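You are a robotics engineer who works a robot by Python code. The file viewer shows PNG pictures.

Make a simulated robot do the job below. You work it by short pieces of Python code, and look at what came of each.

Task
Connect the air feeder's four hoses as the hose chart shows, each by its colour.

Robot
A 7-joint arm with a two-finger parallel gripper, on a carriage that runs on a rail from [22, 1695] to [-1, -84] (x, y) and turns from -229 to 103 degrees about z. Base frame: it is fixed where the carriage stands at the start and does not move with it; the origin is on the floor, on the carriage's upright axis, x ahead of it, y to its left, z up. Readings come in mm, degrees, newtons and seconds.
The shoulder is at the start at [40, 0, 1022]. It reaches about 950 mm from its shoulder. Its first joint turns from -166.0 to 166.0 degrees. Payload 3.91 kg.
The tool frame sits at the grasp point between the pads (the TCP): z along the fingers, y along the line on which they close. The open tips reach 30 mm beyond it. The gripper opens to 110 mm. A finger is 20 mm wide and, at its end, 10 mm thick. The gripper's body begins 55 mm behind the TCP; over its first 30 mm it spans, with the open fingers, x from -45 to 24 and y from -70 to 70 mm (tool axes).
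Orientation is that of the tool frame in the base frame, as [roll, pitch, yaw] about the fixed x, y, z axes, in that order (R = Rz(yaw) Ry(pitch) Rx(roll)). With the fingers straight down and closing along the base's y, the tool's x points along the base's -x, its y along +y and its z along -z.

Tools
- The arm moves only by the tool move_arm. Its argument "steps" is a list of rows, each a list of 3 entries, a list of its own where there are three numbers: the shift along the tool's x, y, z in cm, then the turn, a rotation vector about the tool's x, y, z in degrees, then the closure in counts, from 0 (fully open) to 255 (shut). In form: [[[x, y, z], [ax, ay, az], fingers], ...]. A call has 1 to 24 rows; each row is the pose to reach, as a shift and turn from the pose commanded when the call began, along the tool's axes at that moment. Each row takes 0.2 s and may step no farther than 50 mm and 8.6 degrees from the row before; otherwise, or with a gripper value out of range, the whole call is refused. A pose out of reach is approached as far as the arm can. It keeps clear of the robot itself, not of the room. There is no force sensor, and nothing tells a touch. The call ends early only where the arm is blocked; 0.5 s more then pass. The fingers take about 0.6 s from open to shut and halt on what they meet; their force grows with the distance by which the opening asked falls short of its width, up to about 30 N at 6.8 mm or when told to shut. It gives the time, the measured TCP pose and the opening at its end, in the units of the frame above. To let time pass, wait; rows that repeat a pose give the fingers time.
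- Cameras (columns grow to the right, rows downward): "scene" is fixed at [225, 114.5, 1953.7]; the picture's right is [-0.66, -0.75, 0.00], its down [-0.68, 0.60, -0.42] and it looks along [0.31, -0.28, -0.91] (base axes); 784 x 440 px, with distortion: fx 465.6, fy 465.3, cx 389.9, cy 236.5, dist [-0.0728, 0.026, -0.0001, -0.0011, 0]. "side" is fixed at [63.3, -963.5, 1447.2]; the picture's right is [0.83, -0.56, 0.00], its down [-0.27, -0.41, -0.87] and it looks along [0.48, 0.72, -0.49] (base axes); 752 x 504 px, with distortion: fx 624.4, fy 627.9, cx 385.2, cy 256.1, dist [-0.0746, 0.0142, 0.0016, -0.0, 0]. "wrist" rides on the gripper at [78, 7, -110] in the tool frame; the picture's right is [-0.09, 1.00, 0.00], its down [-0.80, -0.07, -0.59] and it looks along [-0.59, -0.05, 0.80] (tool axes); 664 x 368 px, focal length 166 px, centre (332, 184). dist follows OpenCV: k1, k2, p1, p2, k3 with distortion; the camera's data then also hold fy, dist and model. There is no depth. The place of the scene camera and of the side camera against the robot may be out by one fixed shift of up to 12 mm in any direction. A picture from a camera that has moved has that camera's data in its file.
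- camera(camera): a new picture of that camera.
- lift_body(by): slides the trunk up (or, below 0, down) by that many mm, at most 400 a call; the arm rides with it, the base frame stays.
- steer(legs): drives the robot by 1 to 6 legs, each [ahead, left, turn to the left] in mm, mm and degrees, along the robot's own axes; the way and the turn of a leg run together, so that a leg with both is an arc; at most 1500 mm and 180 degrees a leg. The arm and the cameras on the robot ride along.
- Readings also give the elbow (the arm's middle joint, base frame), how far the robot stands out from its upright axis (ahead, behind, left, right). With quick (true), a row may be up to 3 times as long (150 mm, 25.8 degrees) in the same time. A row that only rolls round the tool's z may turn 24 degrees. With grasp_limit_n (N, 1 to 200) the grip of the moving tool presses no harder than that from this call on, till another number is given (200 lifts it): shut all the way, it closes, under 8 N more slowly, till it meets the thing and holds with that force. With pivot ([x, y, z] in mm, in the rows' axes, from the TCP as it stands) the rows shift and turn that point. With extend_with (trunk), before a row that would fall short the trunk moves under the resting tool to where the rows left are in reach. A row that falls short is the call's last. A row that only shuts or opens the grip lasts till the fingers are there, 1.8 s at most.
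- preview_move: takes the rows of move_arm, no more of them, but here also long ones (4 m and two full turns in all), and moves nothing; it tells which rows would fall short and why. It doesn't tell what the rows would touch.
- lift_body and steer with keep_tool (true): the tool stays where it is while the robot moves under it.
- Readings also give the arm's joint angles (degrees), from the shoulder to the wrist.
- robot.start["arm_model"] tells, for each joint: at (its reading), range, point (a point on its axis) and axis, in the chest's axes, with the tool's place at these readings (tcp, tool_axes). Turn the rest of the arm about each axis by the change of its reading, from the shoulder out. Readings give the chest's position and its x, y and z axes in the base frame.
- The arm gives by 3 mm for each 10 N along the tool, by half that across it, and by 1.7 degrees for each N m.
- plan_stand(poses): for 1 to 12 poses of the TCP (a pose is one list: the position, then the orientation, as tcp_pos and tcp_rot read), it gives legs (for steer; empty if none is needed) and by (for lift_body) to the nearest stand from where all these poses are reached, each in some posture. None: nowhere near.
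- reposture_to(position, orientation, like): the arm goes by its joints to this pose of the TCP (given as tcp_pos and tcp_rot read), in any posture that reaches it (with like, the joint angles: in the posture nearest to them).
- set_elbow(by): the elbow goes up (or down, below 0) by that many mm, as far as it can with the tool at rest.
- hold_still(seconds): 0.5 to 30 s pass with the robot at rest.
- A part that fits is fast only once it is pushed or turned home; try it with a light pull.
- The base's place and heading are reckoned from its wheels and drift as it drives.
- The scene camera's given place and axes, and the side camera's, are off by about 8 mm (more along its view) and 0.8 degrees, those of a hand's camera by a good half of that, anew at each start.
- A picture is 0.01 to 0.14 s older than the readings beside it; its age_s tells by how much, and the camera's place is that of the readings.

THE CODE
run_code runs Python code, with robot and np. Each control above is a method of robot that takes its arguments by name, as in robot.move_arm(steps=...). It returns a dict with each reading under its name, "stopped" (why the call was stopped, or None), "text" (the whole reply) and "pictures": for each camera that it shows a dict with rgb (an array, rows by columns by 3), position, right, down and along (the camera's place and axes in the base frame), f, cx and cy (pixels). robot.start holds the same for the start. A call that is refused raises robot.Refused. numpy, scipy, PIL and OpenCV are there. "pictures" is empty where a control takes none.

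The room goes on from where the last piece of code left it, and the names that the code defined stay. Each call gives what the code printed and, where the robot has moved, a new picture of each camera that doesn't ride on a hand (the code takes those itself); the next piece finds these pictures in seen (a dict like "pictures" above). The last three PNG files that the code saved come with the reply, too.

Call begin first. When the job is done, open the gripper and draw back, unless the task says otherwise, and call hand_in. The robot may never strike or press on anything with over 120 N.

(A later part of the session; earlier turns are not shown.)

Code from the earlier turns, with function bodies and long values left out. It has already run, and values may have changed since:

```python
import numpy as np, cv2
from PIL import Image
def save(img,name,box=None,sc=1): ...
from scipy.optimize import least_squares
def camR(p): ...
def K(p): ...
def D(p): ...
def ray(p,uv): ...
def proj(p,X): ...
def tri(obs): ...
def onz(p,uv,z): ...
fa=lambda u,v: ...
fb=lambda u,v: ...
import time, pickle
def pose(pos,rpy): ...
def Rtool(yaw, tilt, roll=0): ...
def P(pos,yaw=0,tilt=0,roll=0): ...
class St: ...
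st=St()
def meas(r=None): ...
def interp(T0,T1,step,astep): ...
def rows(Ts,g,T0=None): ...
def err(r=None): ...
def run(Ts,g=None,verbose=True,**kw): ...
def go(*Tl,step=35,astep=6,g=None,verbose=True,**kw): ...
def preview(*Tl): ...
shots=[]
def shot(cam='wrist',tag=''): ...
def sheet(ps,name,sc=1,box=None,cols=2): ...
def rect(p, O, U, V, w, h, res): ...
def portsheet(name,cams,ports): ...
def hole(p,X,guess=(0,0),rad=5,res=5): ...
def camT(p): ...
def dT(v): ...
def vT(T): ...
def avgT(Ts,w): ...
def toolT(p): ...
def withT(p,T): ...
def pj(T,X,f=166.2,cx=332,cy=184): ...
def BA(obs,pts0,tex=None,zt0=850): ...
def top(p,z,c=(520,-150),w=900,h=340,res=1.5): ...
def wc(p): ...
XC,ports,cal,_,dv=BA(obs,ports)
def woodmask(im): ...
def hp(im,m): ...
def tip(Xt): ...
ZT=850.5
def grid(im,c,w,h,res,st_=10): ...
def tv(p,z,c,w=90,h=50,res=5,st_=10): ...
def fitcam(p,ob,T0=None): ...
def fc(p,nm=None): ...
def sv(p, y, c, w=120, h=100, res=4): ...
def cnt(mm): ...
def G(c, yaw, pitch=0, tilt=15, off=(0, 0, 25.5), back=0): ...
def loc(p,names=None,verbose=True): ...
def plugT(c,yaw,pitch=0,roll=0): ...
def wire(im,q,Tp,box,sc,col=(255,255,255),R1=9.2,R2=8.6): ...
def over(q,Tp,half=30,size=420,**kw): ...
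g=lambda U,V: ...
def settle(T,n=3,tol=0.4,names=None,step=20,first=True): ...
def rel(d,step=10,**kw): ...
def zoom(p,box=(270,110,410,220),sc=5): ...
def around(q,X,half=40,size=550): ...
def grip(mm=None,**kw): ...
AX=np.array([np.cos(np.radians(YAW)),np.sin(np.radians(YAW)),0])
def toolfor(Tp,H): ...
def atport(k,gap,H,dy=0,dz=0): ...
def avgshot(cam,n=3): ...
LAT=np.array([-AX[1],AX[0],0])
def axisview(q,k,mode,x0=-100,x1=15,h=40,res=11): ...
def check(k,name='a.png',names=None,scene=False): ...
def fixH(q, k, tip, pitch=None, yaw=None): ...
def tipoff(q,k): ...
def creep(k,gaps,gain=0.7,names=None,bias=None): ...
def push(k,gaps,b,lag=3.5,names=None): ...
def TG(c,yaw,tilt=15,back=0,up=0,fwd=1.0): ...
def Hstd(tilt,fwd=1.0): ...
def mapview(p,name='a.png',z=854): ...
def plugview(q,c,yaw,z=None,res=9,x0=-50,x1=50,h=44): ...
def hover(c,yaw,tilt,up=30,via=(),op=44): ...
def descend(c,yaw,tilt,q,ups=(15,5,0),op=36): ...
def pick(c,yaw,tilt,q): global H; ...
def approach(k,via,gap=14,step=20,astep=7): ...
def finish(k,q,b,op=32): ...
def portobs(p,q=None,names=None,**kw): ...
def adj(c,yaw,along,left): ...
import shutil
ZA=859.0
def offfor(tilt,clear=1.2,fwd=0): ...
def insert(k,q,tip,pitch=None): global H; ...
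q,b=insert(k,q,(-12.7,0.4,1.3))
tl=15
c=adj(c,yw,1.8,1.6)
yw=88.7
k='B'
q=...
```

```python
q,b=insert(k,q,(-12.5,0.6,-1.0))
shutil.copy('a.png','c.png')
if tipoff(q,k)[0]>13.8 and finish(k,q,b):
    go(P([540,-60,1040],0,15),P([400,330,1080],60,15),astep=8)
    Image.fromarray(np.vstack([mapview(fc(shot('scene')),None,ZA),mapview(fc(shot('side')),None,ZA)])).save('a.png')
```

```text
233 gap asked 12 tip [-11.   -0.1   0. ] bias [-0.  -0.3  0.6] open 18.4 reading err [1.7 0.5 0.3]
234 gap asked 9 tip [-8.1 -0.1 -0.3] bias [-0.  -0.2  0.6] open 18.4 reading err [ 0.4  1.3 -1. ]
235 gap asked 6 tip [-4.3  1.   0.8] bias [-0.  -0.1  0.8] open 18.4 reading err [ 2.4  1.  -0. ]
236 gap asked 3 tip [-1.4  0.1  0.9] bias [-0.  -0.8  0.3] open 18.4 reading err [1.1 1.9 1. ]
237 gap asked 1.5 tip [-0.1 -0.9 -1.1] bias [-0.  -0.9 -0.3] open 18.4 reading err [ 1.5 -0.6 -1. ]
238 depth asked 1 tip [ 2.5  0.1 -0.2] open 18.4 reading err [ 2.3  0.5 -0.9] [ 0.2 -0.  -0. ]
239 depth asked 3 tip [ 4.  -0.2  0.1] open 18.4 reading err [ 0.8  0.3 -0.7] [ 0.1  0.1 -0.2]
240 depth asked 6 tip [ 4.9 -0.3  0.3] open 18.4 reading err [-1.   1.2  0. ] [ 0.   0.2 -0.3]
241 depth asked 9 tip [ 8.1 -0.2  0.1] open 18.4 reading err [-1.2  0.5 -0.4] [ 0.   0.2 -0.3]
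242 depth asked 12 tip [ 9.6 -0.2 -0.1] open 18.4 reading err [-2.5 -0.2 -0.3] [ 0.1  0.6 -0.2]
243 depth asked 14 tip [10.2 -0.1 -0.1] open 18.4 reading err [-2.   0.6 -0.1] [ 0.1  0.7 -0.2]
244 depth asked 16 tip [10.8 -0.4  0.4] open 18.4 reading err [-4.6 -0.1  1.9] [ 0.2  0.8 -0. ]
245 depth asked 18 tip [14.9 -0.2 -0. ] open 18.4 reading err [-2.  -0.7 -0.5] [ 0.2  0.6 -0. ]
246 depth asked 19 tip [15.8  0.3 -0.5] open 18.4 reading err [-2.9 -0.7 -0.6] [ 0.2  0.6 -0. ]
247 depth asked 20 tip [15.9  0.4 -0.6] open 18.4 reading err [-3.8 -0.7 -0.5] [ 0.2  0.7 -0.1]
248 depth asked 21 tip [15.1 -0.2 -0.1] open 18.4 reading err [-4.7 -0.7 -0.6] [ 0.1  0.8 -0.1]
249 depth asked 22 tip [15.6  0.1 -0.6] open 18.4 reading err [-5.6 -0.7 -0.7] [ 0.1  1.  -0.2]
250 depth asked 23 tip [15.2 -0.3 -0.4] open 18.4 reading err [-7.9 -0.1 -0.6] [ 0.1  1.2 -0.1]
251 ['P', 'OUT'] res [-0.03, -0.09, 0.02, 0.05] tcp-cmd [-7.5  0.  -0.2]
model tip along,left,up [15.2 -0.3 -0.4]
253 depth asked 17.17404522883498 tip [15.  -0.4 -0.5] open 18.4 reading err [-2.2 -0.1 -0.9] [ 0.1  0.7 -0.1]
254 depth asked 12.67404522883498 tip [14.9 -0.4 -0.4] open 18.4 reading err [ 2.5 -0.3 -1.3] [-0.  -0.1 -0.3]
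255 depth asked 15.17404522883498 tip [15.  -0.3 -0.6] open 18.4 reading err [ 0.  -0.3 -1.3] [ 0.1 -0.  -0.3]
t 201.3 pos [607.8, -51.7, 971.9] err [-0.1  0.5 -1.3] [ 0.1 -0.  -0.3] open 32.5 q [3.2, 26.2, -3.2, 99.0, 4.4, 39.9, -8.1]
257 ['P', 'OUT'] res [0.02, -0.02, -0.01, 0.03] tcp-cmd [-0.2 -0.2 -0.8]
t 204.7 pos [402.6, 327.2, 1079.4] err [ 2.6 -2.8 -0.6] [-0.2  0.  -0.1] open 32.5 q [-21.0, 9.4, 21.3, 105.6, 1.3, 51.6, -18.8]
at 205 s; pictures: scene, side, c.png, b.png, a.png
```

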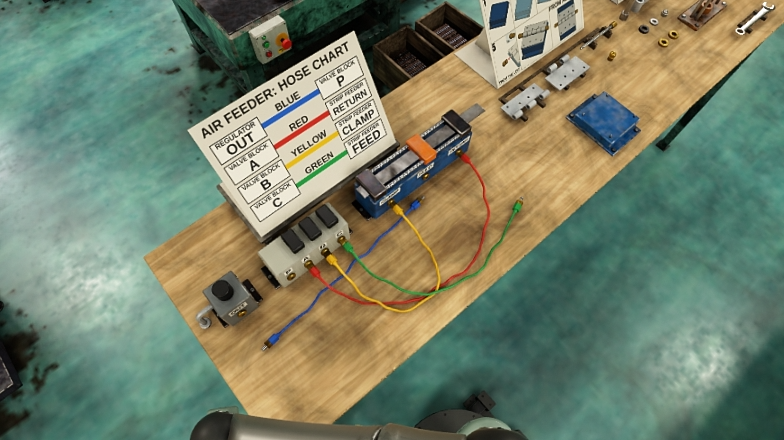

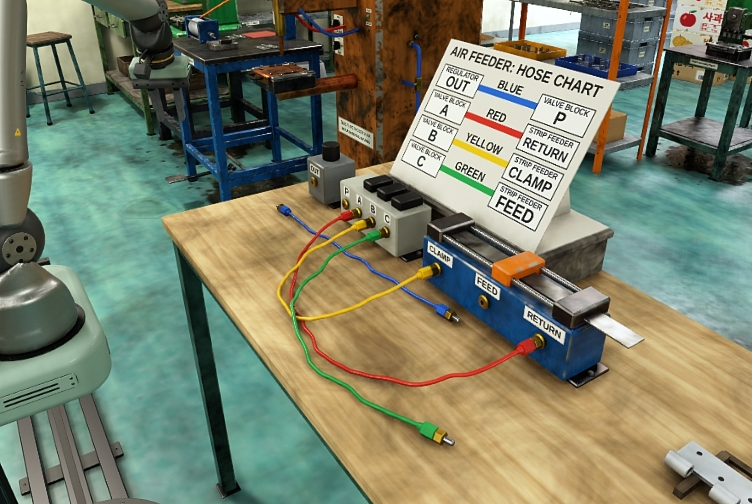

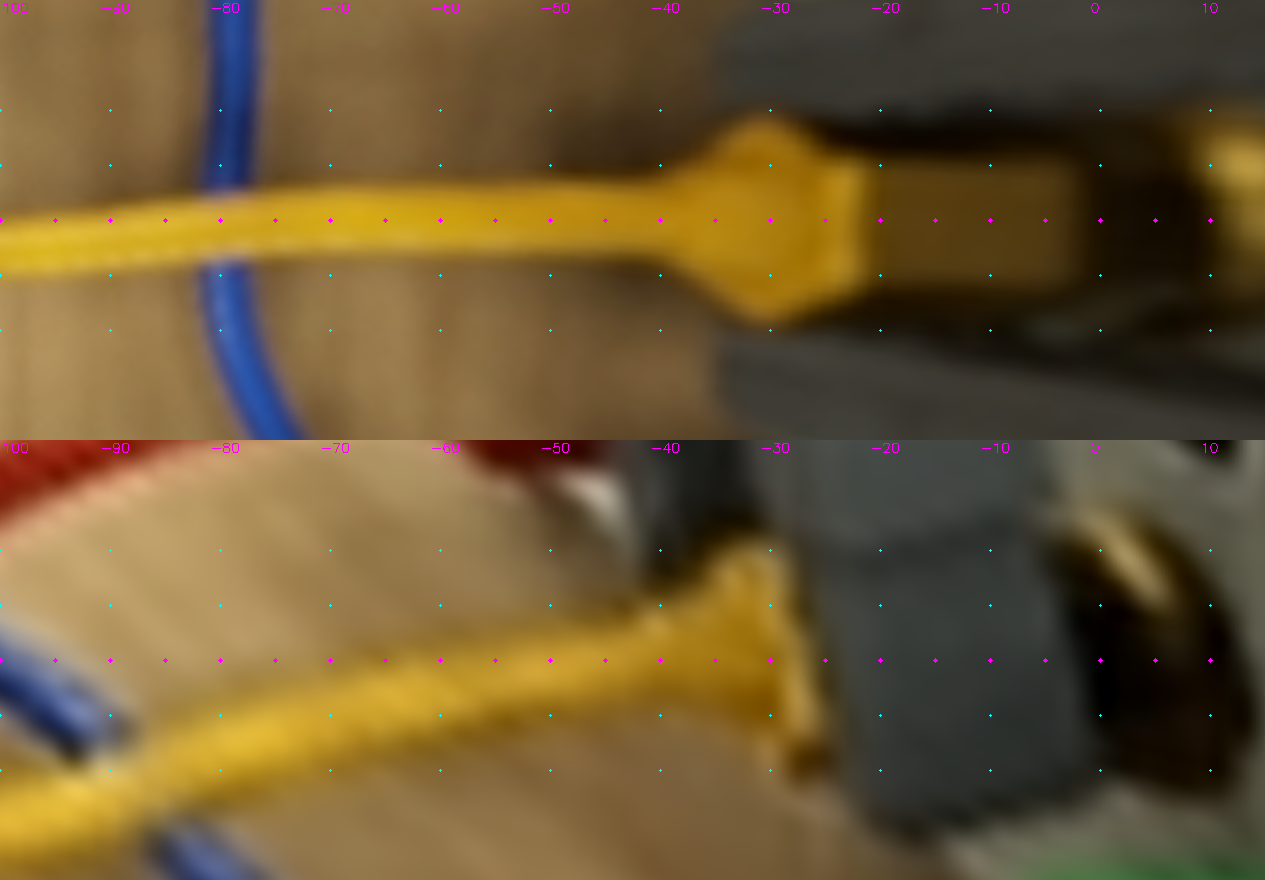

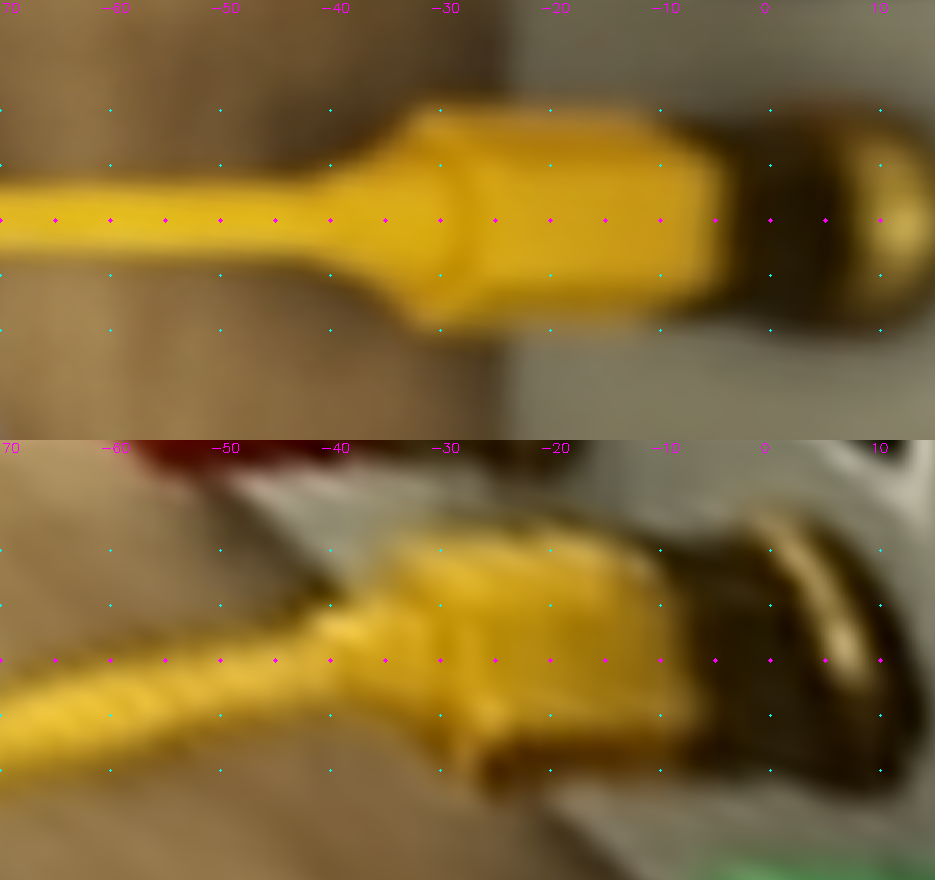

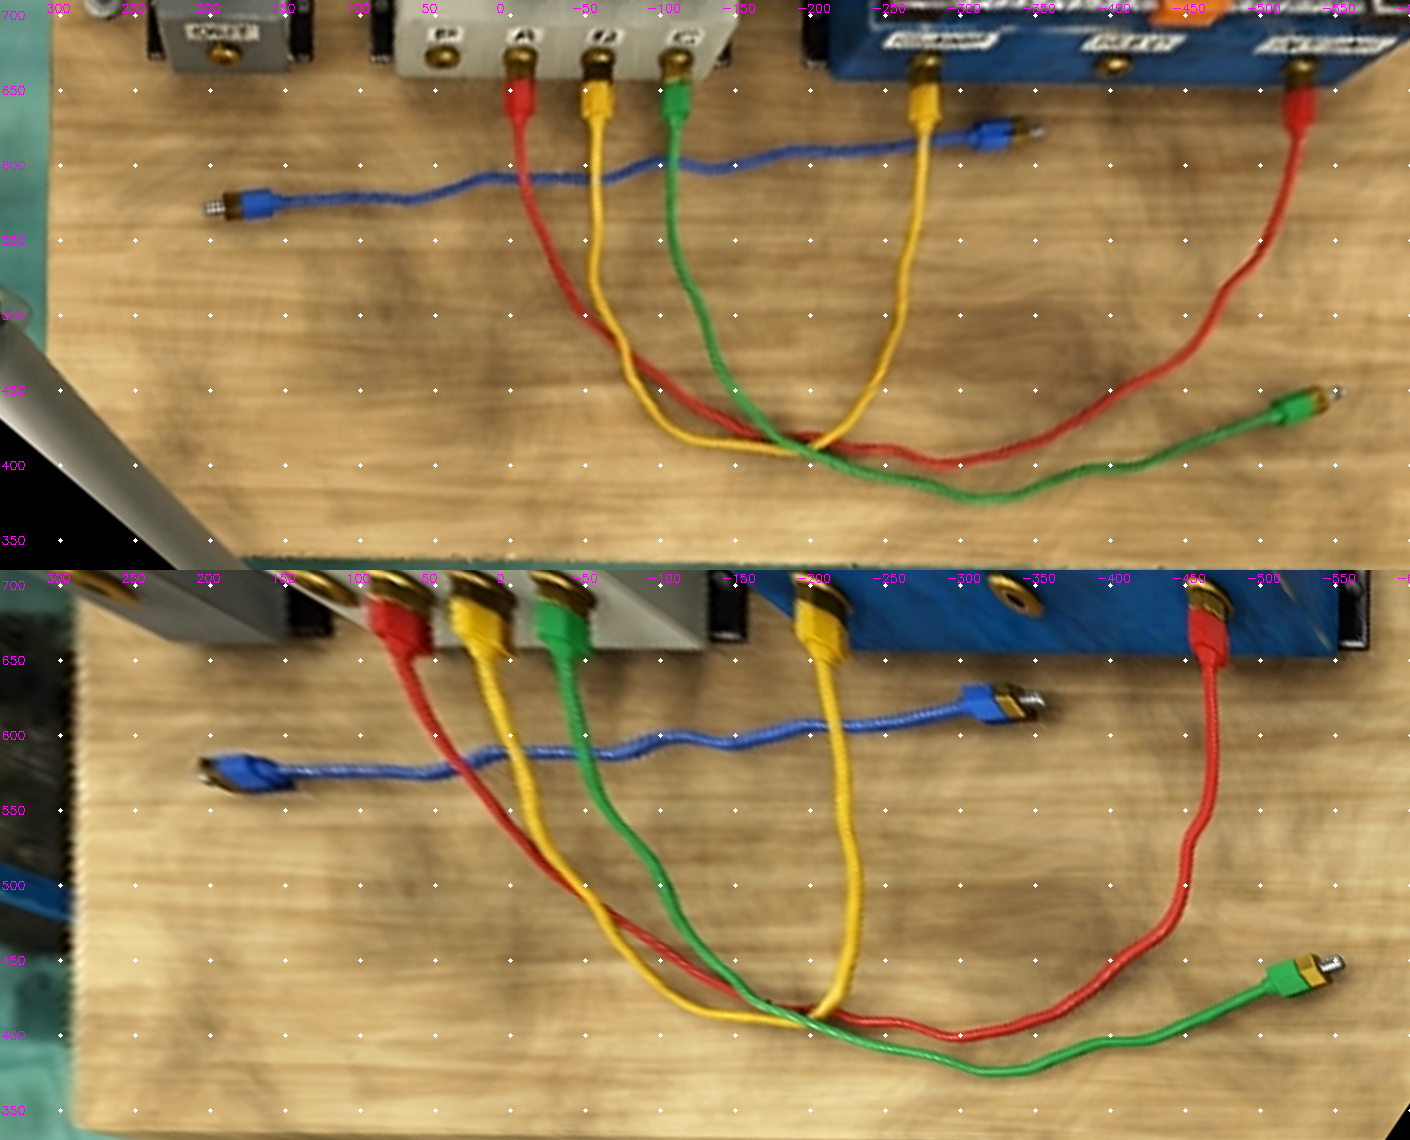

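```python
c=(436.5,-521);yw=-70;tl=15
q=hover(c,yw,tl,via=[P([470,0,1060],10,15),P([450,-350,1030],-40,15),TG(c,yw,tl,up=100)])
```

```text
every row is in reach
t 211.2 pos [434.3, -513.7, 911.9] err [ 0.4  0.3 -1.3] [ 0.1 -0.1  0. ] open 44.0 q [35.3, 43.6, -24.4, 83.2, 17.8, 42.7, 6.9]
260 [] res [] tcp-cmd [ 0.2  0.9 -0.5]
at 211 s; pictures: scene, side, a.png
```

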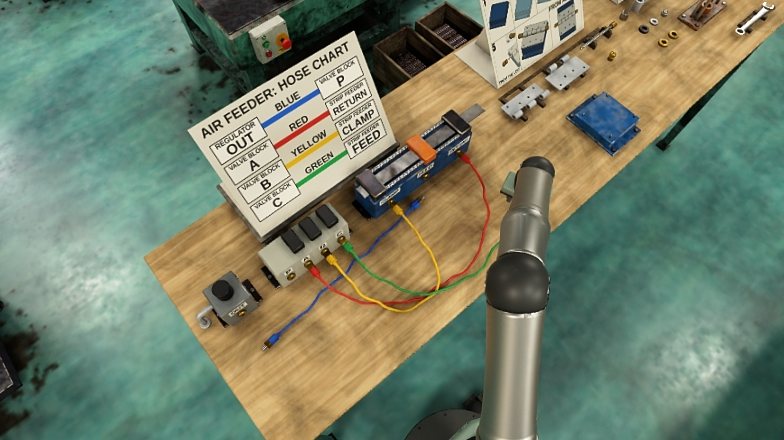

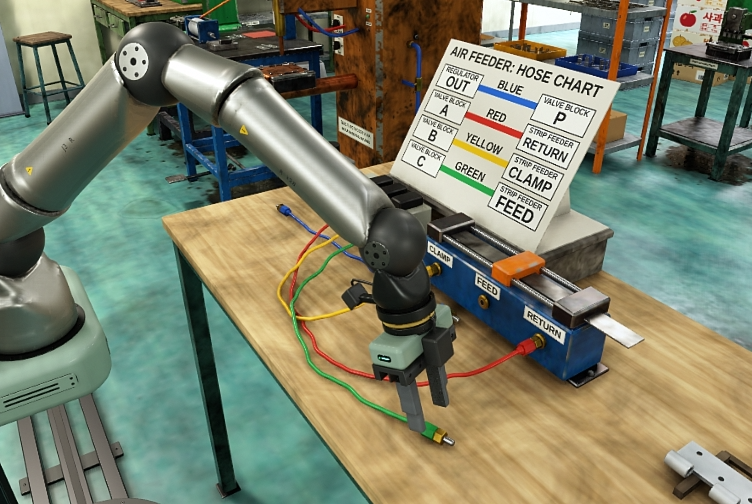

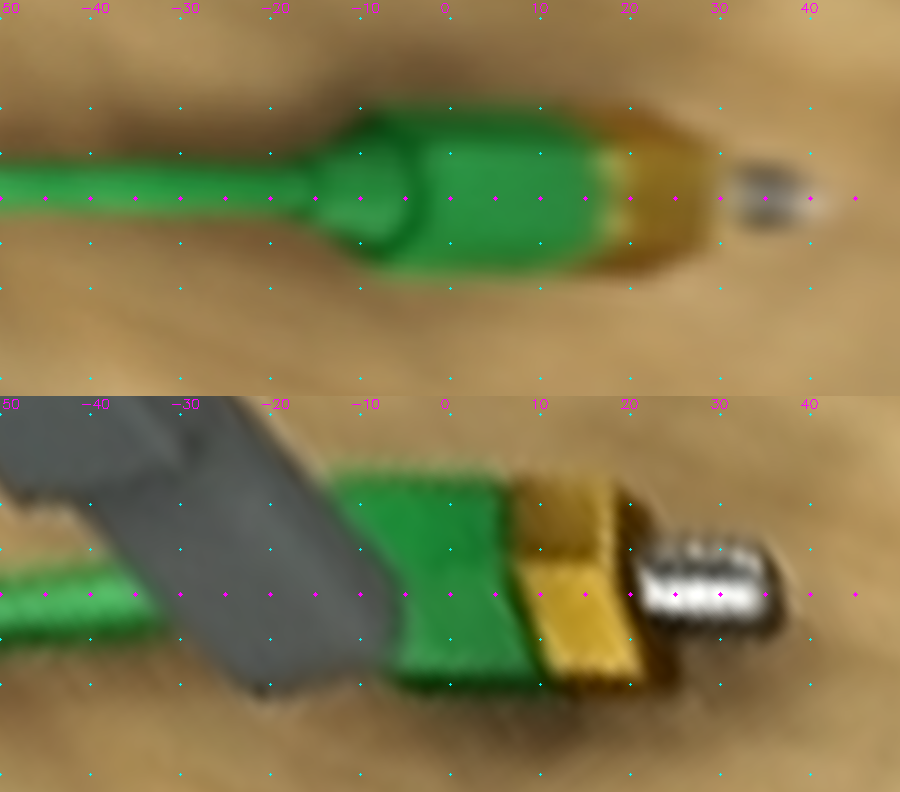

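```python
c=adj(c,yw,1.0,0.8);yw=-70.6
q=pick(c,yw,tl,q);shutil.copy('a.png','c.png')
k='FEED'
if 15<st.last['opening']<20:
    q,d=approach(k,[plugT([470,-505,910],-55),plugT([530,-455,915],-30),plugT([570,-395,908],-6)])
```

```text
up 15 off [ 0.  -0.5 -0.1] bias [-0.1 -0.6  0.4]
up 5 off [ 0.  -0.6  0.1] bias [-0.1 -0.3  0.4]
up 0 off [ 1.1  0.7 -0.5] bias [-0.2  0.2  0.4]
t 214.7 pos [436.0, -514.3, 881.9] err [ 1.   0.2 -1.7] [ 0.1 -0.1  0. ] open 18.2 q [35.7, 46.1, -23.6, 83.6, 18.7, 39.9, 7.0]
H [-1.5  0.  24.9]
t 215.8 pos [435.2, -514.2, 909.2] err [0.2 0.3 0.6] [ 0.  -0.1  0. ] open 18.2 q [35.4, 44.2, -24.4, 82.8, 17.9, 42.6, 7.4]
every row is in reach
t 219.1 pos [588.9, -380.4, 924.0] err [1.7 1.3 0.2] [ 0.1 -0.  -0.2] open 18.2 q [37.8, 44.5, 0.4, 75.1, 11.5, 48.8, -43.3]
269 [] res [] tcp-cmd [1.2 1.3 0.3]
model tip along,left,up [-12.8   1.2   0.3]
at 219 s; pictures: scene, side, c.png, a.png
```

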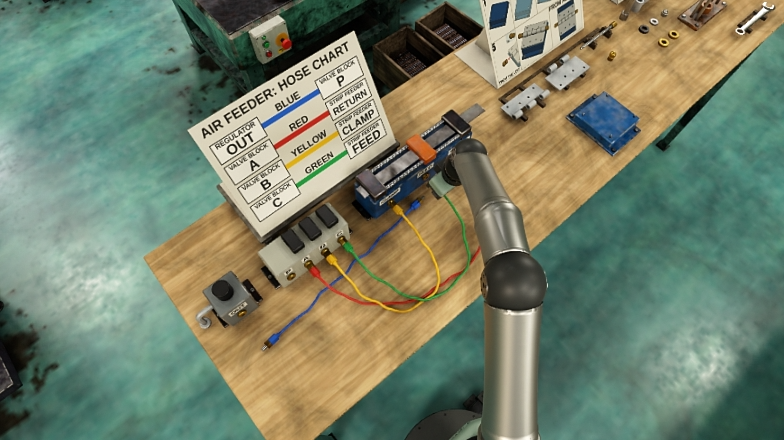

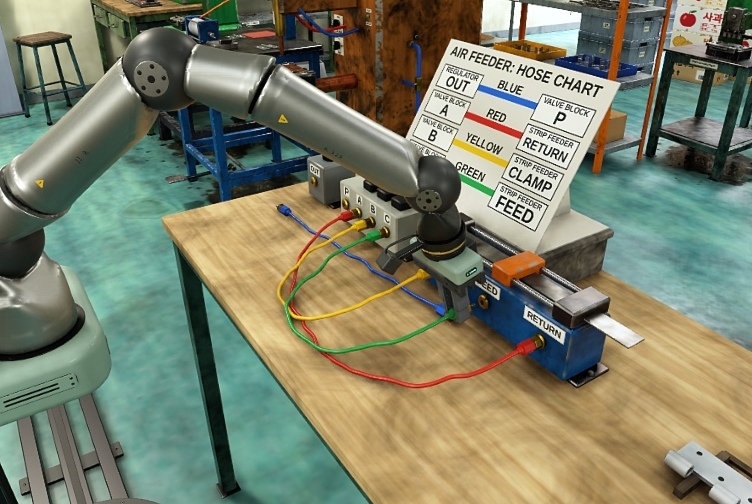

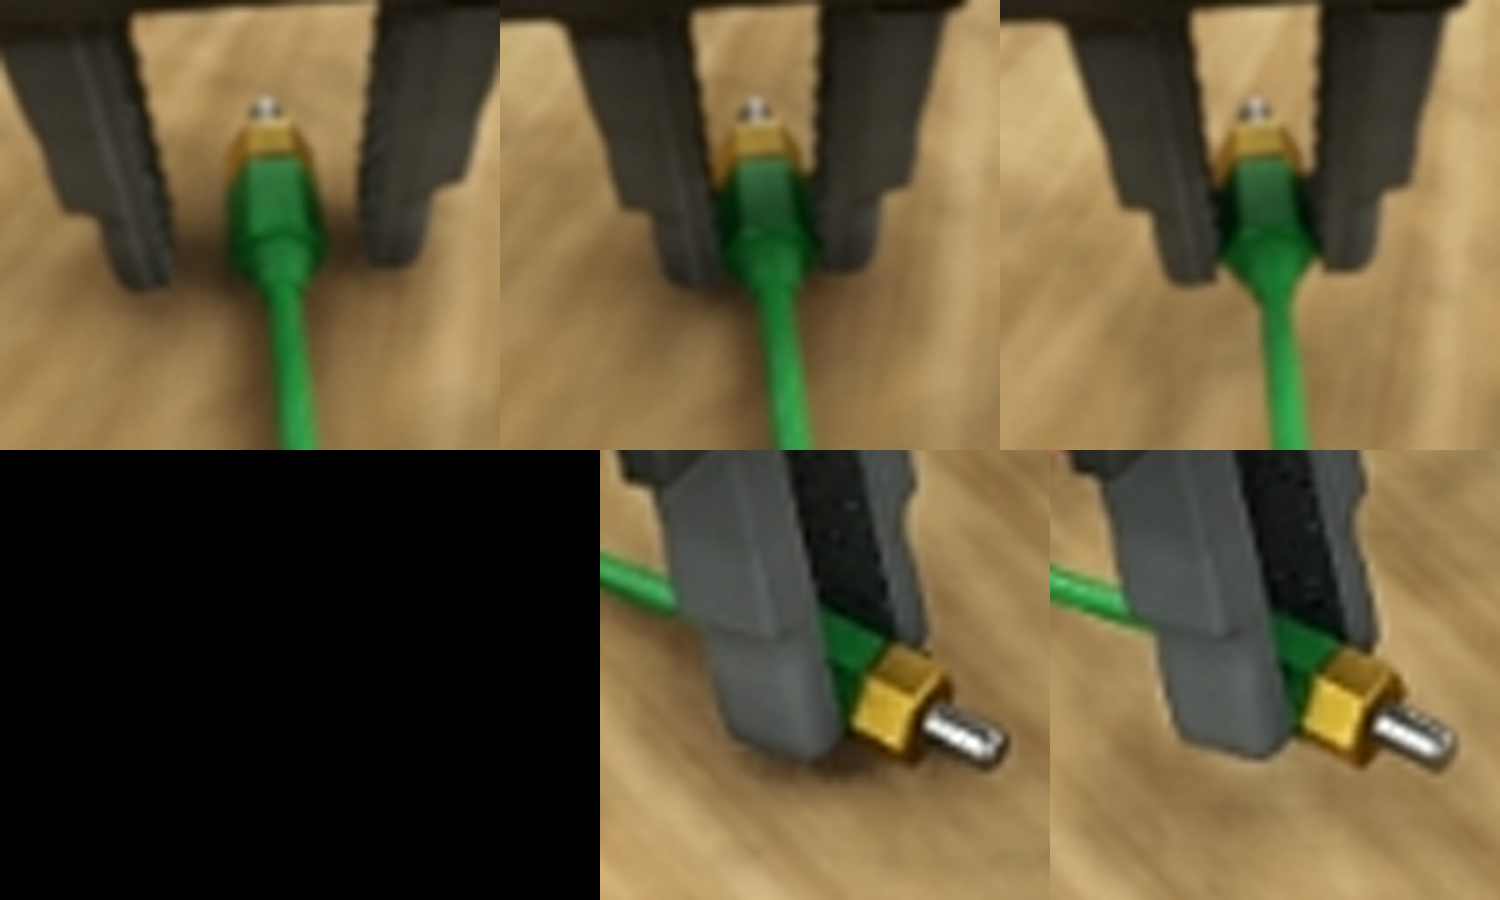

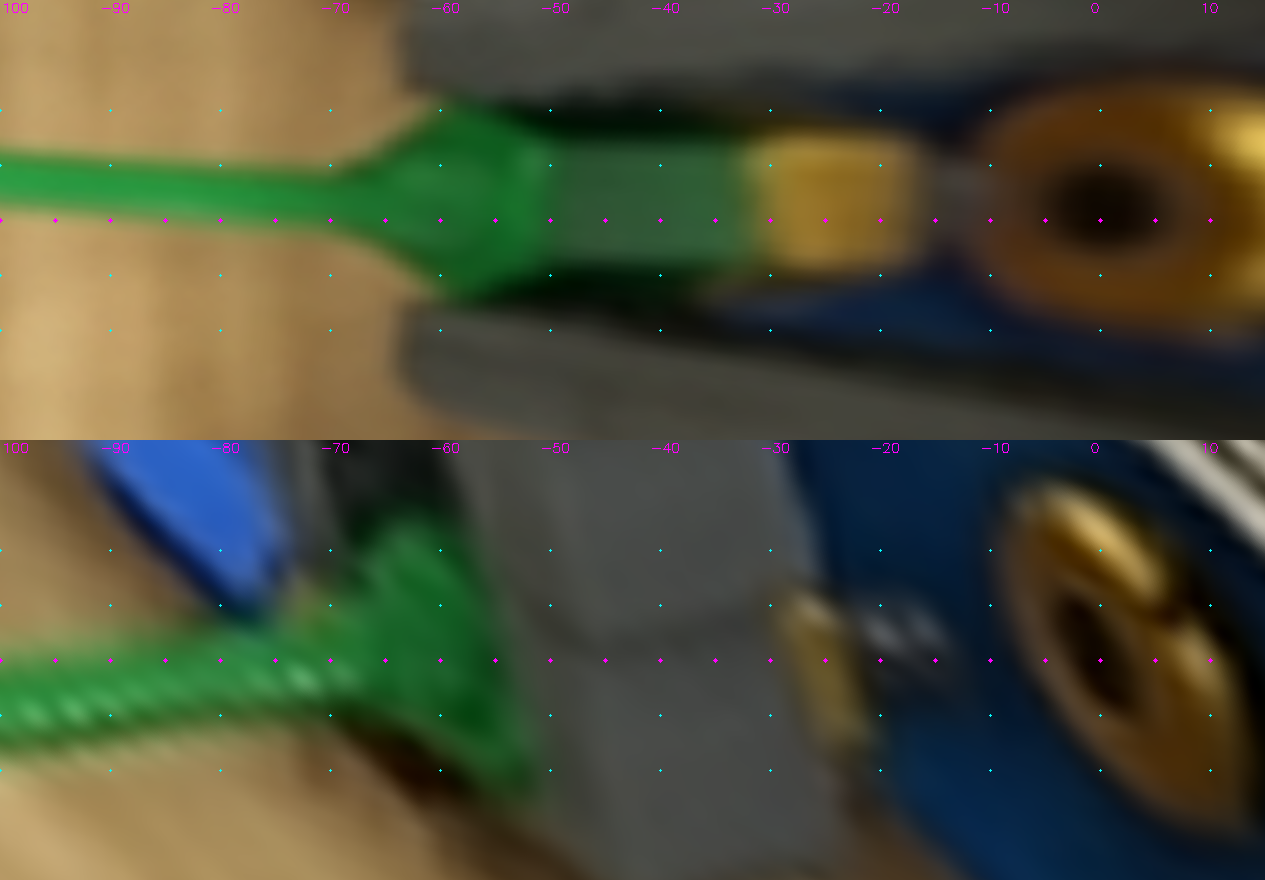

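```python
LW={'RETURN':76,'CLAMP':70,'FEED':56,'P':22,'A':22,'B':22,'C':22,'OUT':40}
def labpatch(q,k,dx,dz=29,res=3,pad=0): return rect(q,ports[k]+AX*dx+[0,0,dz],-LAT,(0,0,-1),LW[k]+2*pad,24+2*pad,res)
# depth of the label plane from calibrated survey views
def ncc(a,b):
    a=a[...,1].astype(float);b=b[...,1].astype(float);a-=a.mean();b-=b.mean();return (a*b).sum()/np.sqrt((a*a).sum()*(b*b).sum())
for k_,ij in (('FEED',(3,21)),('CLAMP',(2,9)),('P',(23,12)),('OUT',(8,12))):
    xs=np.arange(4,13,.5);sc=[ncc(labpatch(cal[ij[0]],k_,x),labpatch(cal[ij[1]],k_,x)) for x in xs];print(k_,xs[int(np.argmax(sc))],round(max(sc),2))
qr=loc(shots[269],['FEED'])
ims=[labpatch(qr,k_,8,pad=8) for k_ in ('CLAMP','RETURN','FEED')]
Image.fromarray(np.hstack(ims)).save('b.png');save(qr['rgb'][::-1,::-1],'a.png',None,2)
```

```text
FEED 8.0 0.94
CLAMP 7.5 0.85
P 7.5 0.56
OUT 8.0 0.94
269 ['FEED'] res [-0.04, -0.0] tcp-cmd [1.2 0.3 0.2]
at 219 s; pictures: b.png, a.png
```

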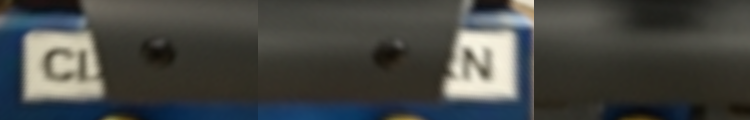

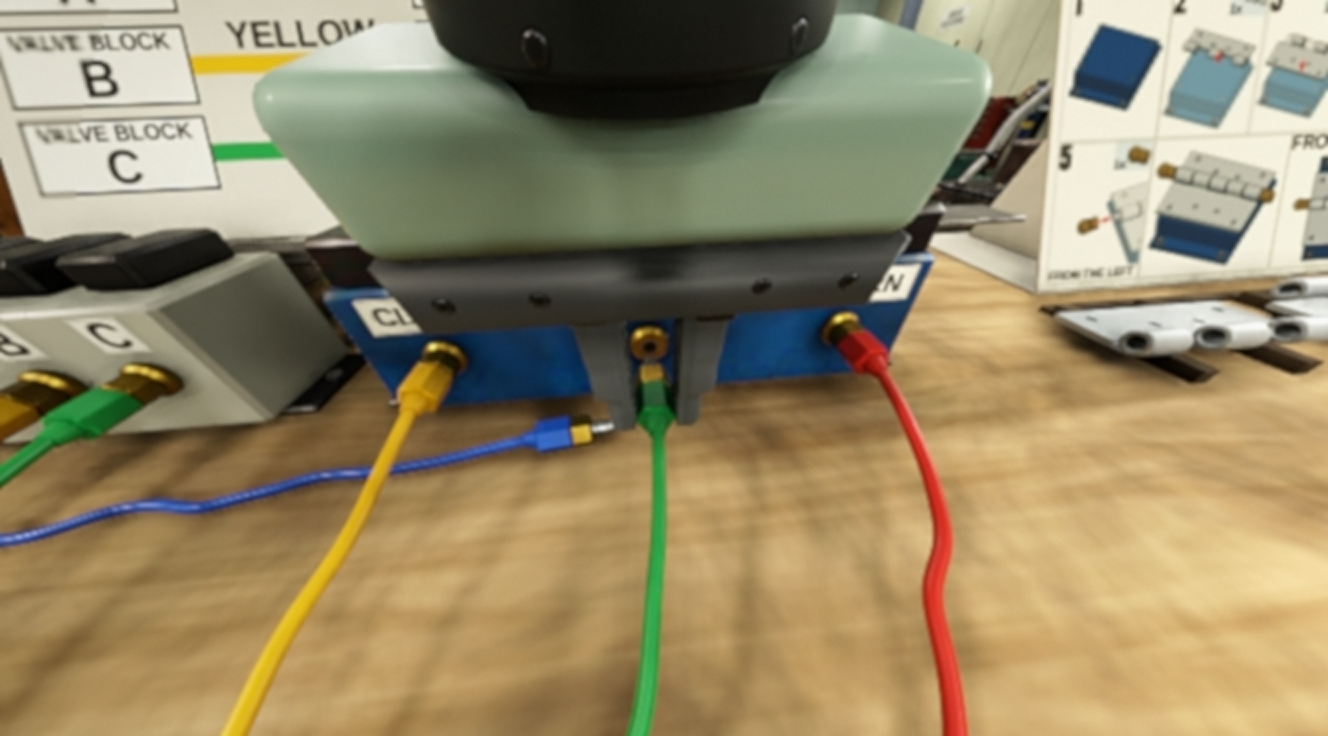

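```python
MC=(495,-150);MW,MH=900,300
myy,mxx=np.meshgrid(MC[1]-(np.arange(MW)-(MW-1)/2),MC[0]-(np.arange(MH)-(MH-1)/2))
def tabmask(q):
    im=top(q,ZT,MC,MW,MH,1);m=woodmask(im)&(np.hypot(mxx-q['position'][0],myy-q['position'][1])<1.15*(q['position'][2]-ZT)+20);return im,m
Hs=[];Ms=[]
for i in range(1,22):
    im,m=tabmask(cal[i]);Hs.append(hp(im,m));Ms.append(m)
MREF=np.sum(Hs,0)/(np.sum(Ms,0)+1e-6);MOK=np.sum(Ms,0)>0
def texobs(q):
    im,m=tabmask(q);h=hp(im,m).astype('f4');mm=m&MOK;o=[];n=16;s_=4
    for j in range(n+s_,MH-n-s_,20):
        for i in range(n+s_,MW-n-s_,20):
            if mm[j-n-s_:j+n+s_,i-n-s_:i+n+s_].mean()<0.95: continue
            a=MREF[j-n:j+n,i-n:i+n].astype('f4');r=cv2.matchTemplate(h[j-n-s_:j+n+s_,i-n-s_:i+n+s_],a,cv2.TM_CCOEFF_NORMED)
            v,u=np.unravel_index(r.argmax(),r.shape)
            if r.max()<0.75 or min(u,v)==0 or max(u,v)==2*s_: continue
            g=np.array([r[v,u+1]-r[v,u-1],r[v+1,u]-r[v-1,u]])/2
            xy=(r[v+1,u+1]+r[v-1,u-1]-r[v+1,u-1]-r[v-1,u+1])/4
            Hh=-np.array([[r[v,u+1]+r[v,u-1]-2*r[v,u],xy],[xy,r[v+1,u]+r[v-1,u]-2*r[v,u]]],float)
            if np.linalg.eigvalsh(Hh)[0]<0.004: continue
            dd=np.linalg.solve(Hh,g)+[u-s_,v-s_]
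            X=np.array([mxx[j,i]+.5,myy[j,i]+.5,ZT]);uv=proj(q,X+[-dd[1],-dd[0],0])
            o.append((X,uv,np.linalg.cholesky(Hh/0.05).T))
    return o
def loc2(p,names=None,verbose=True,holes=True):
    T0=toolT(p);T=T0
    o=portobs(p,names=names) if holes else []
    for it in range(2):
        t=texobs(withT(p,T@XC))
        if t: TX=np.array([a[0] for a in t]);TU=np.array([a[1] for a in t]);TW=np.array([a[2] for a in t])
        def f(x):
            C=T0@dT(x)@XC;r=[(pj(C,ports[k])-uv)/.15 for k,uv,_ in o]
            if t:
                d=np.c_[(TU-[332,184])/166.2,np.ones(len(t))]@C[:3,:3].T;Y=C[:3,3]+d*((ZT-C[2,3])/d[:,2])[:,None]
                e=(Y-TX)[:,[1,0]];r.append(np.einsum('nij,nj->ni',TW,e).ravel()/0.45)
            r.append(x/[.7,.7,.7,.1,.1,.1]);return np.concatenate(r)
        R=least_squares(f,np.zeros(6),loss='cauchy',f_scale=2);T=T0@dT(R.x)
    q=withT(p,T@XC);q['T']=T
    if verbose: print(p['id'],[k for k,_,_ in o],'ntex',len(t),'tcp-cmd',T[:3,3]-p['Tc'][:3,3])
    return q
t0=time.time()
for i in (43,46,54,77,105,108,120,157,160,170,196,200,210,233,246):
    a=loc2(shots[i],holes=False,verbose=False);print(i,a['T'][:3,3]-cal[i]['T'][:3,3])
print(time.time()-t0)
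a=loc2(shots[269],holes=False);print(a['T'][:3,3]-qr['T'][:3,3],hole(a,ports['FEED'],(0,0),3)[1])
```

```text
43 [-0.5 -0.4  0.6]
46 [-0.1 -0.2  0.3]
54 [-0.3 -0.1  0.4]
77 [-0.3 -0.5  0.1]
105 [-0.3 -0.  -0. ]
108 [-0.3  0.  -0.1]
120 [-0.5 -0.  -0.1]
157 [ 0.2  0.2 -0.2]
160 [0.1 0.  0. ]
170 [ 0.1  0.1 -0.4]
196 [ 0.2 -0.2  0.2]
200 [-0.   0.2  0.4]
210 [ 0.4 -0.6 -0.7]
233 [-0.2 -0.3  0.3]
246 [-0.9 -1.  -0.1]
6.540979623794556
269 [] ntex 9 tcp-cmd [ 1.1  0.7 -0. ]
[-0.   0.5 -0.2] (np.float64(-0.5322222278666385), np.float64(0.22151597725628758))
at 219 s; pictures: none, as the robot has not moved
```

```python
loc1=loc;loc=loc2
q=loc(shots[269],['FEED']);o=tipoff(q,k);print(o)
q,b=insert(k,q,o+[0,0.5,-0.3])
shutil.copy('a.png','c.png')
if tipoff(q,k)[0]>13.8 and finish(k,q,b):
    go(P([540,-350,1040],0,15),P([480,-50,1060],40,15),astep=8)
```

```text
269 ['FEED'] ntex 9 tcp-cmd [ 1.2  0.3 -0. ]
[-12.8   0.2  -0. ]
271 gap asked 12 tip [-11.   -0.3  -0.8] bias [-0.  -0.2  0. ] open 18.2 reading err [ 0.4 -0.2 -1.1]
272 gap asked 9 tip [-8.9  0.8  0.3] bias [0.  0.  0.6] open 18.2 reading err [ 1.5  0.6 -0.2]
273 gap asked 6 tip [-6.   0.2  0.3] bias [-0.  -0.5  0.4] open 18.2 reading err [-0.5  1.4  0.3]
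274 gap asked 3 tip [-1.9 -0.1  0.3] bias [-0.  -0.6  0.1] open 18.2 reading err [ 2.2  0.7 -0.8]
275 gap asked 1.5 tip [-1.3 -0.9 -1.2] bias [-0.  -0.6 -0.1] open 18.2 reading err [ 1.   1.1 -1.9]
276 depth asked 1 tip [ 0.6  0.2 -0. ] open 18.2 reading err [-0.5  0.1 -1.1] [ 0.1 -0.  -0.2]
277 depth asked 3 tip [3.1 0.2 0. ] open 18.2 reading err [ 1.6 -0.1 -1.7] [ 0.1 -0.  -0.2]
278 depth asked 6 tip [4.9 0.5 0.2] open 18.2 reading err [-0.3  1.1 -1. ] [ 0.2  0.2 -0.1]
279 depth asked 9 tip [7.5 0.4 0.4] open 18.2 reading err [-0.2  0.7 -0.2] [ 0.1  0.2 -0.3]
280 depth asked 12 tip [8.9 0.1 0.1] open 18.2 reading err [-1.2 -0.2 -0.9] [ 0.2  0.4 -0.1]
281 depth asked 14 tip [9.5 0.4 0.3] open 18.2 reading err [-3.4  0.4  0.1] [ 0.3  0.6 -0.2]
282 depth asked 16 tip [10.4  0.2  0.2] open 18.2 reading err [-4.8 -0.9 -0.9] [ 0.3  0.8 -0.1]
283 depth asked 18 tip [14.1  0.4 -0. ] open 18.2 reading err [-3.1 -0.  -1.7] [ 0.3  0.5 -0.1]
284 depth asked 19 tip [14.8  0.3 -0.1] open 18.2 reading err [-3.9  0.3 -1.3] [ 0.2  0.6 -0.1]
285 depth asked 20 tip [14.9  0.3 -0.1] open 18.2 reading err [-4.7  0.2 -1.3] [ 0.3  0.6 -0.1]
286 depth asked 21 tip [14.9  0.3 -0.2] open 18.2 reading err [-5.7  0.2 -1.2] [ 0.3  0.9 -0.1]
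287 depth asked 22 tip [14.9  0.5 -0.2] open 18.2 reading err [-6.6  0.2 -1.2] [ 0.3  1.  -0.1]
288 [] ntex 7 tcp-cmd [-6.8  0.4 -0.4]
model tip along,left,up [14.9  0.4 -0.2]
290 depth asked 16.929019062767736 tip [14.8  0.4 -0. ] open 18.2 reading err [-1.7  0.4 -1.4] [ 0.1  0.5 -0.2]
291 depth asked 12.429019062767738 tip [14.8  0.4  0.2] open 18.2 reading err [ 2.5  0.5 -1.8] [-0.2 -0.1 -0.4]
292 depth asked 14.929019062767738 tip [14.7  0.4  0.1] open 18.2 reading err [-0.   0.2 -1.7] [0.  0.1 0.2]
t 230.7 pos [605.7, -382.0, 972.7] err [ 2.5  0.3 -0.5] [0.1 0.2 0.2] open 32.3 q [36.5, 44.0, -0.1, 67.9, 10.5, 56.4, -40.9]
294 [] ntex 10 tcp-cmd [ 2.   0.4 -1. ]
t 233.5 pos [482.7, -51.3, 1057.7] err [ 2.7 -1.3 -2.3] [-0.2  0.2 -0.3] open 32.3 q [25.7, 6.2, 14.9, 112.8, 12.4, 52.5, -57.6]
at 233 s; pictures: scene, side, a.png, c.png, b.png
```

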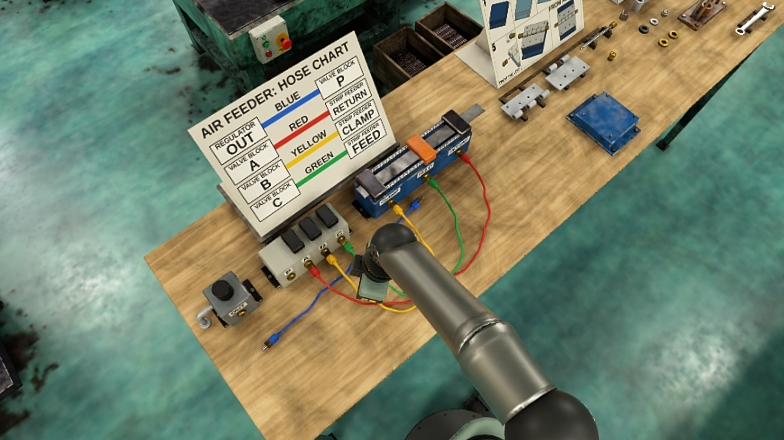

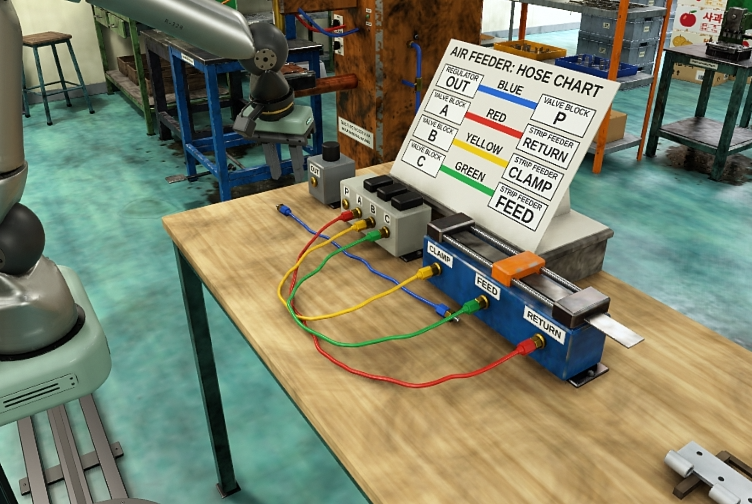

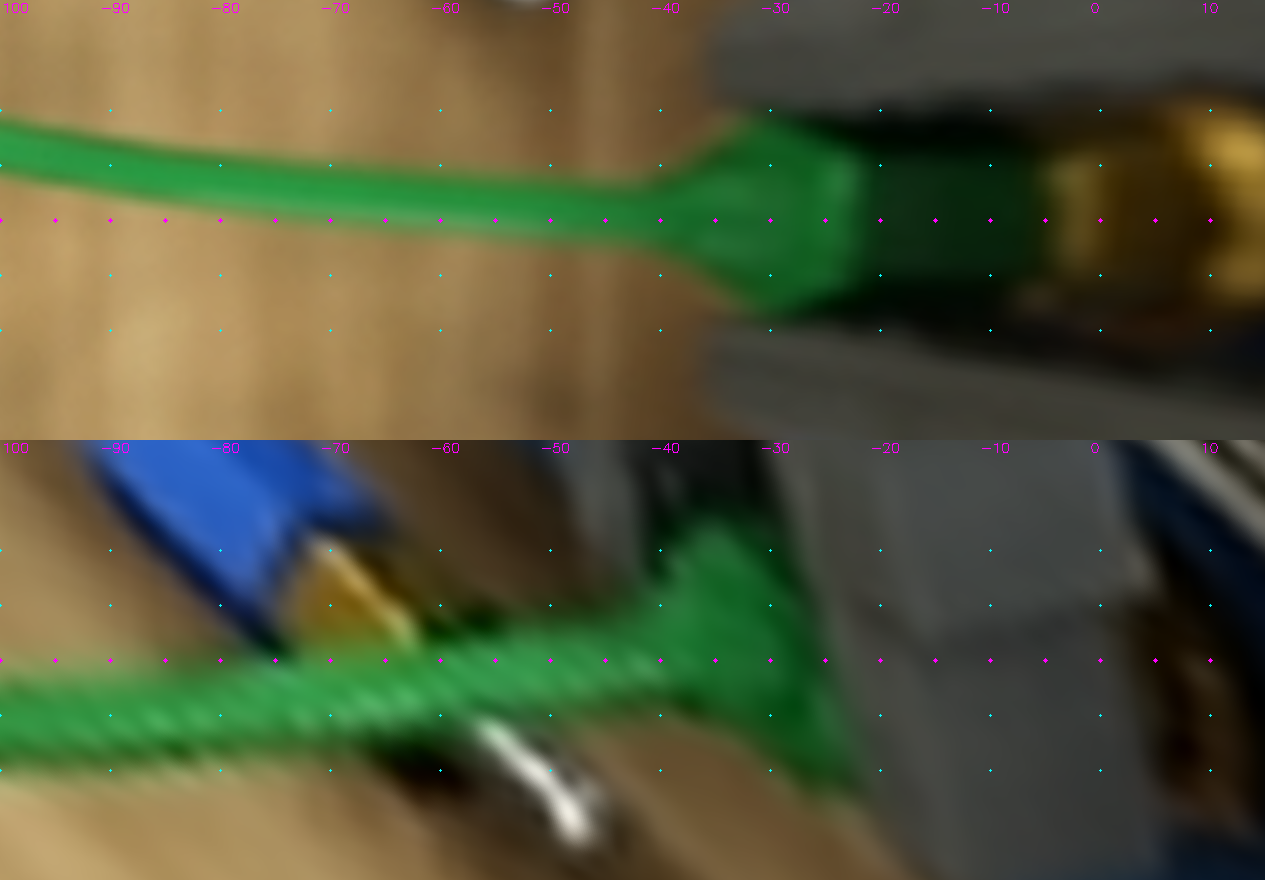

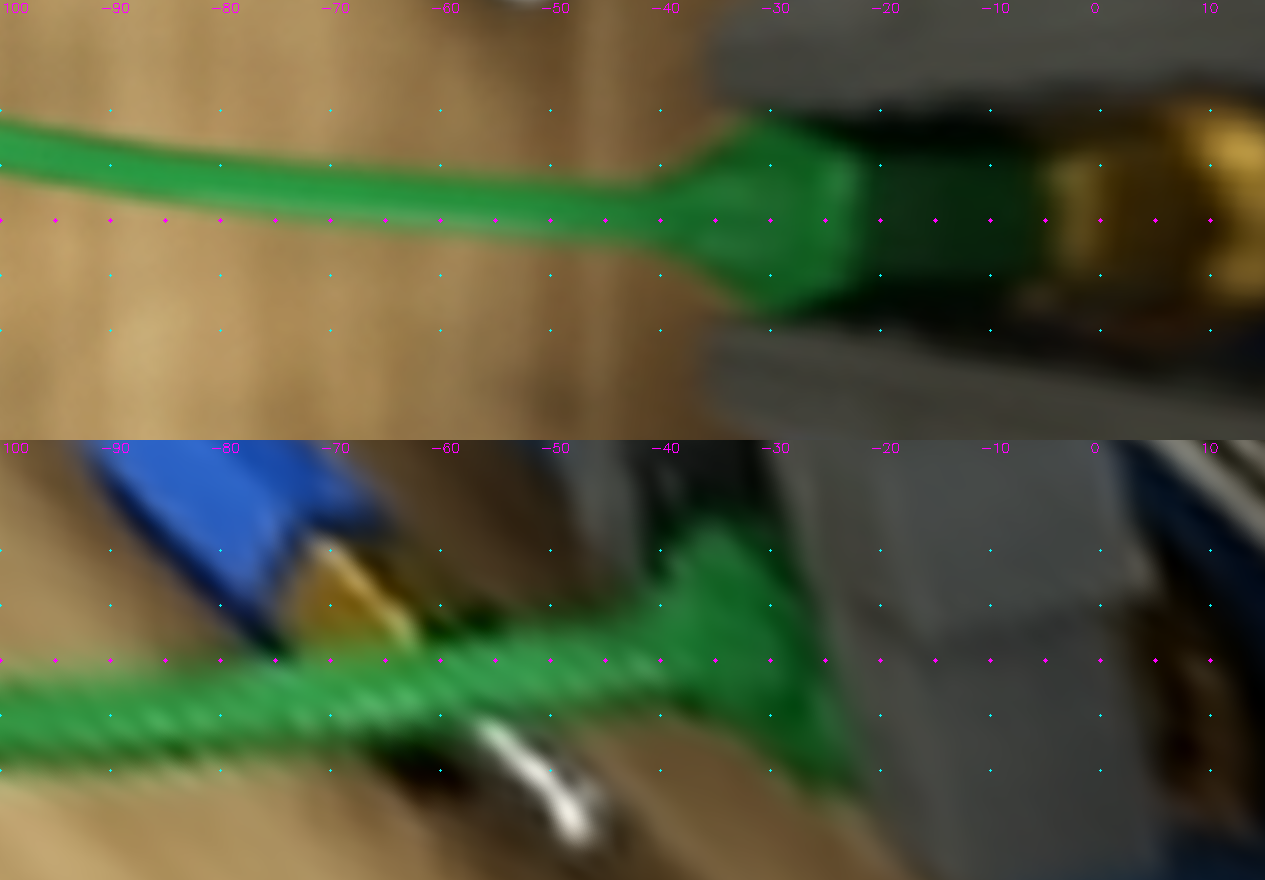

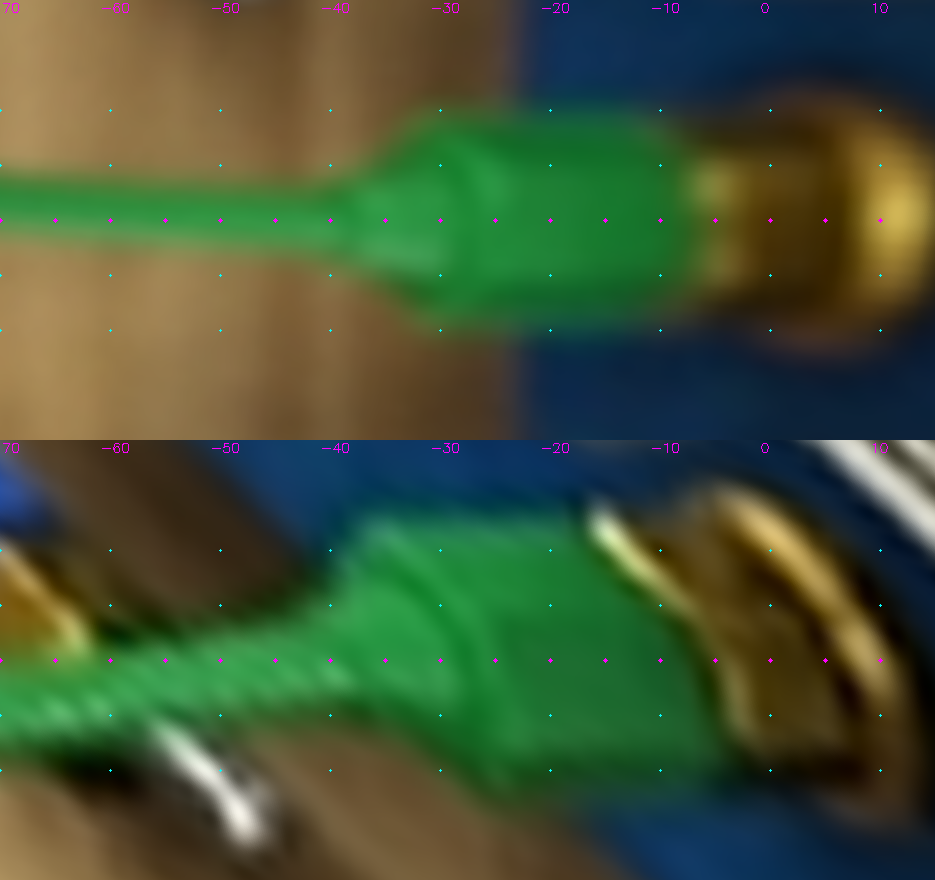

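```python
n0=len(shots)
go(P([520,150,1080],90,60),astep=8);a=wc(shot())
go(P([400,260,1080],80,60),astep=8);b_=wc(shot())
ims=[]
for x in (a,b_):
    im=cv2.resize(x['rgb'],None,fx=2,fy=2,interpolation=cv2.INTER_CUBIC)
    for X in [(560,400,900),(560,500,900),(560,600,900),(430,600,900),(300,600,900),(300,500,900)]:
        u=proj(x,X);cv2.circle(im,(int(u[0]*2),int(u[1]*2)),4,(255,0,255),-1)
    ims.append(im[::-1,::-1])
Image.fromarray(np.vstack(ims)).save('a.png')
```

```text
t 235.7 pos [521.0, 152.7, 1078.8] err [ 1.   2.7 -1.2] [ 0.1 -0.  -0.2] open 32.3 q [27.6, 23.2, 30.5, 105.9, 55.0, 66.3, -118.5]
t 237.2 pos [399.9, 261.7, 1078.7] err [-0.1  1.7 -1.3] [-0.  -0.1 -0.2] open 32.3 q [23.1, 2.9, 38.8, 131.1, 80.9, 50.7, -123.5]
at 237 s; pictures: scene, side, a.png
```

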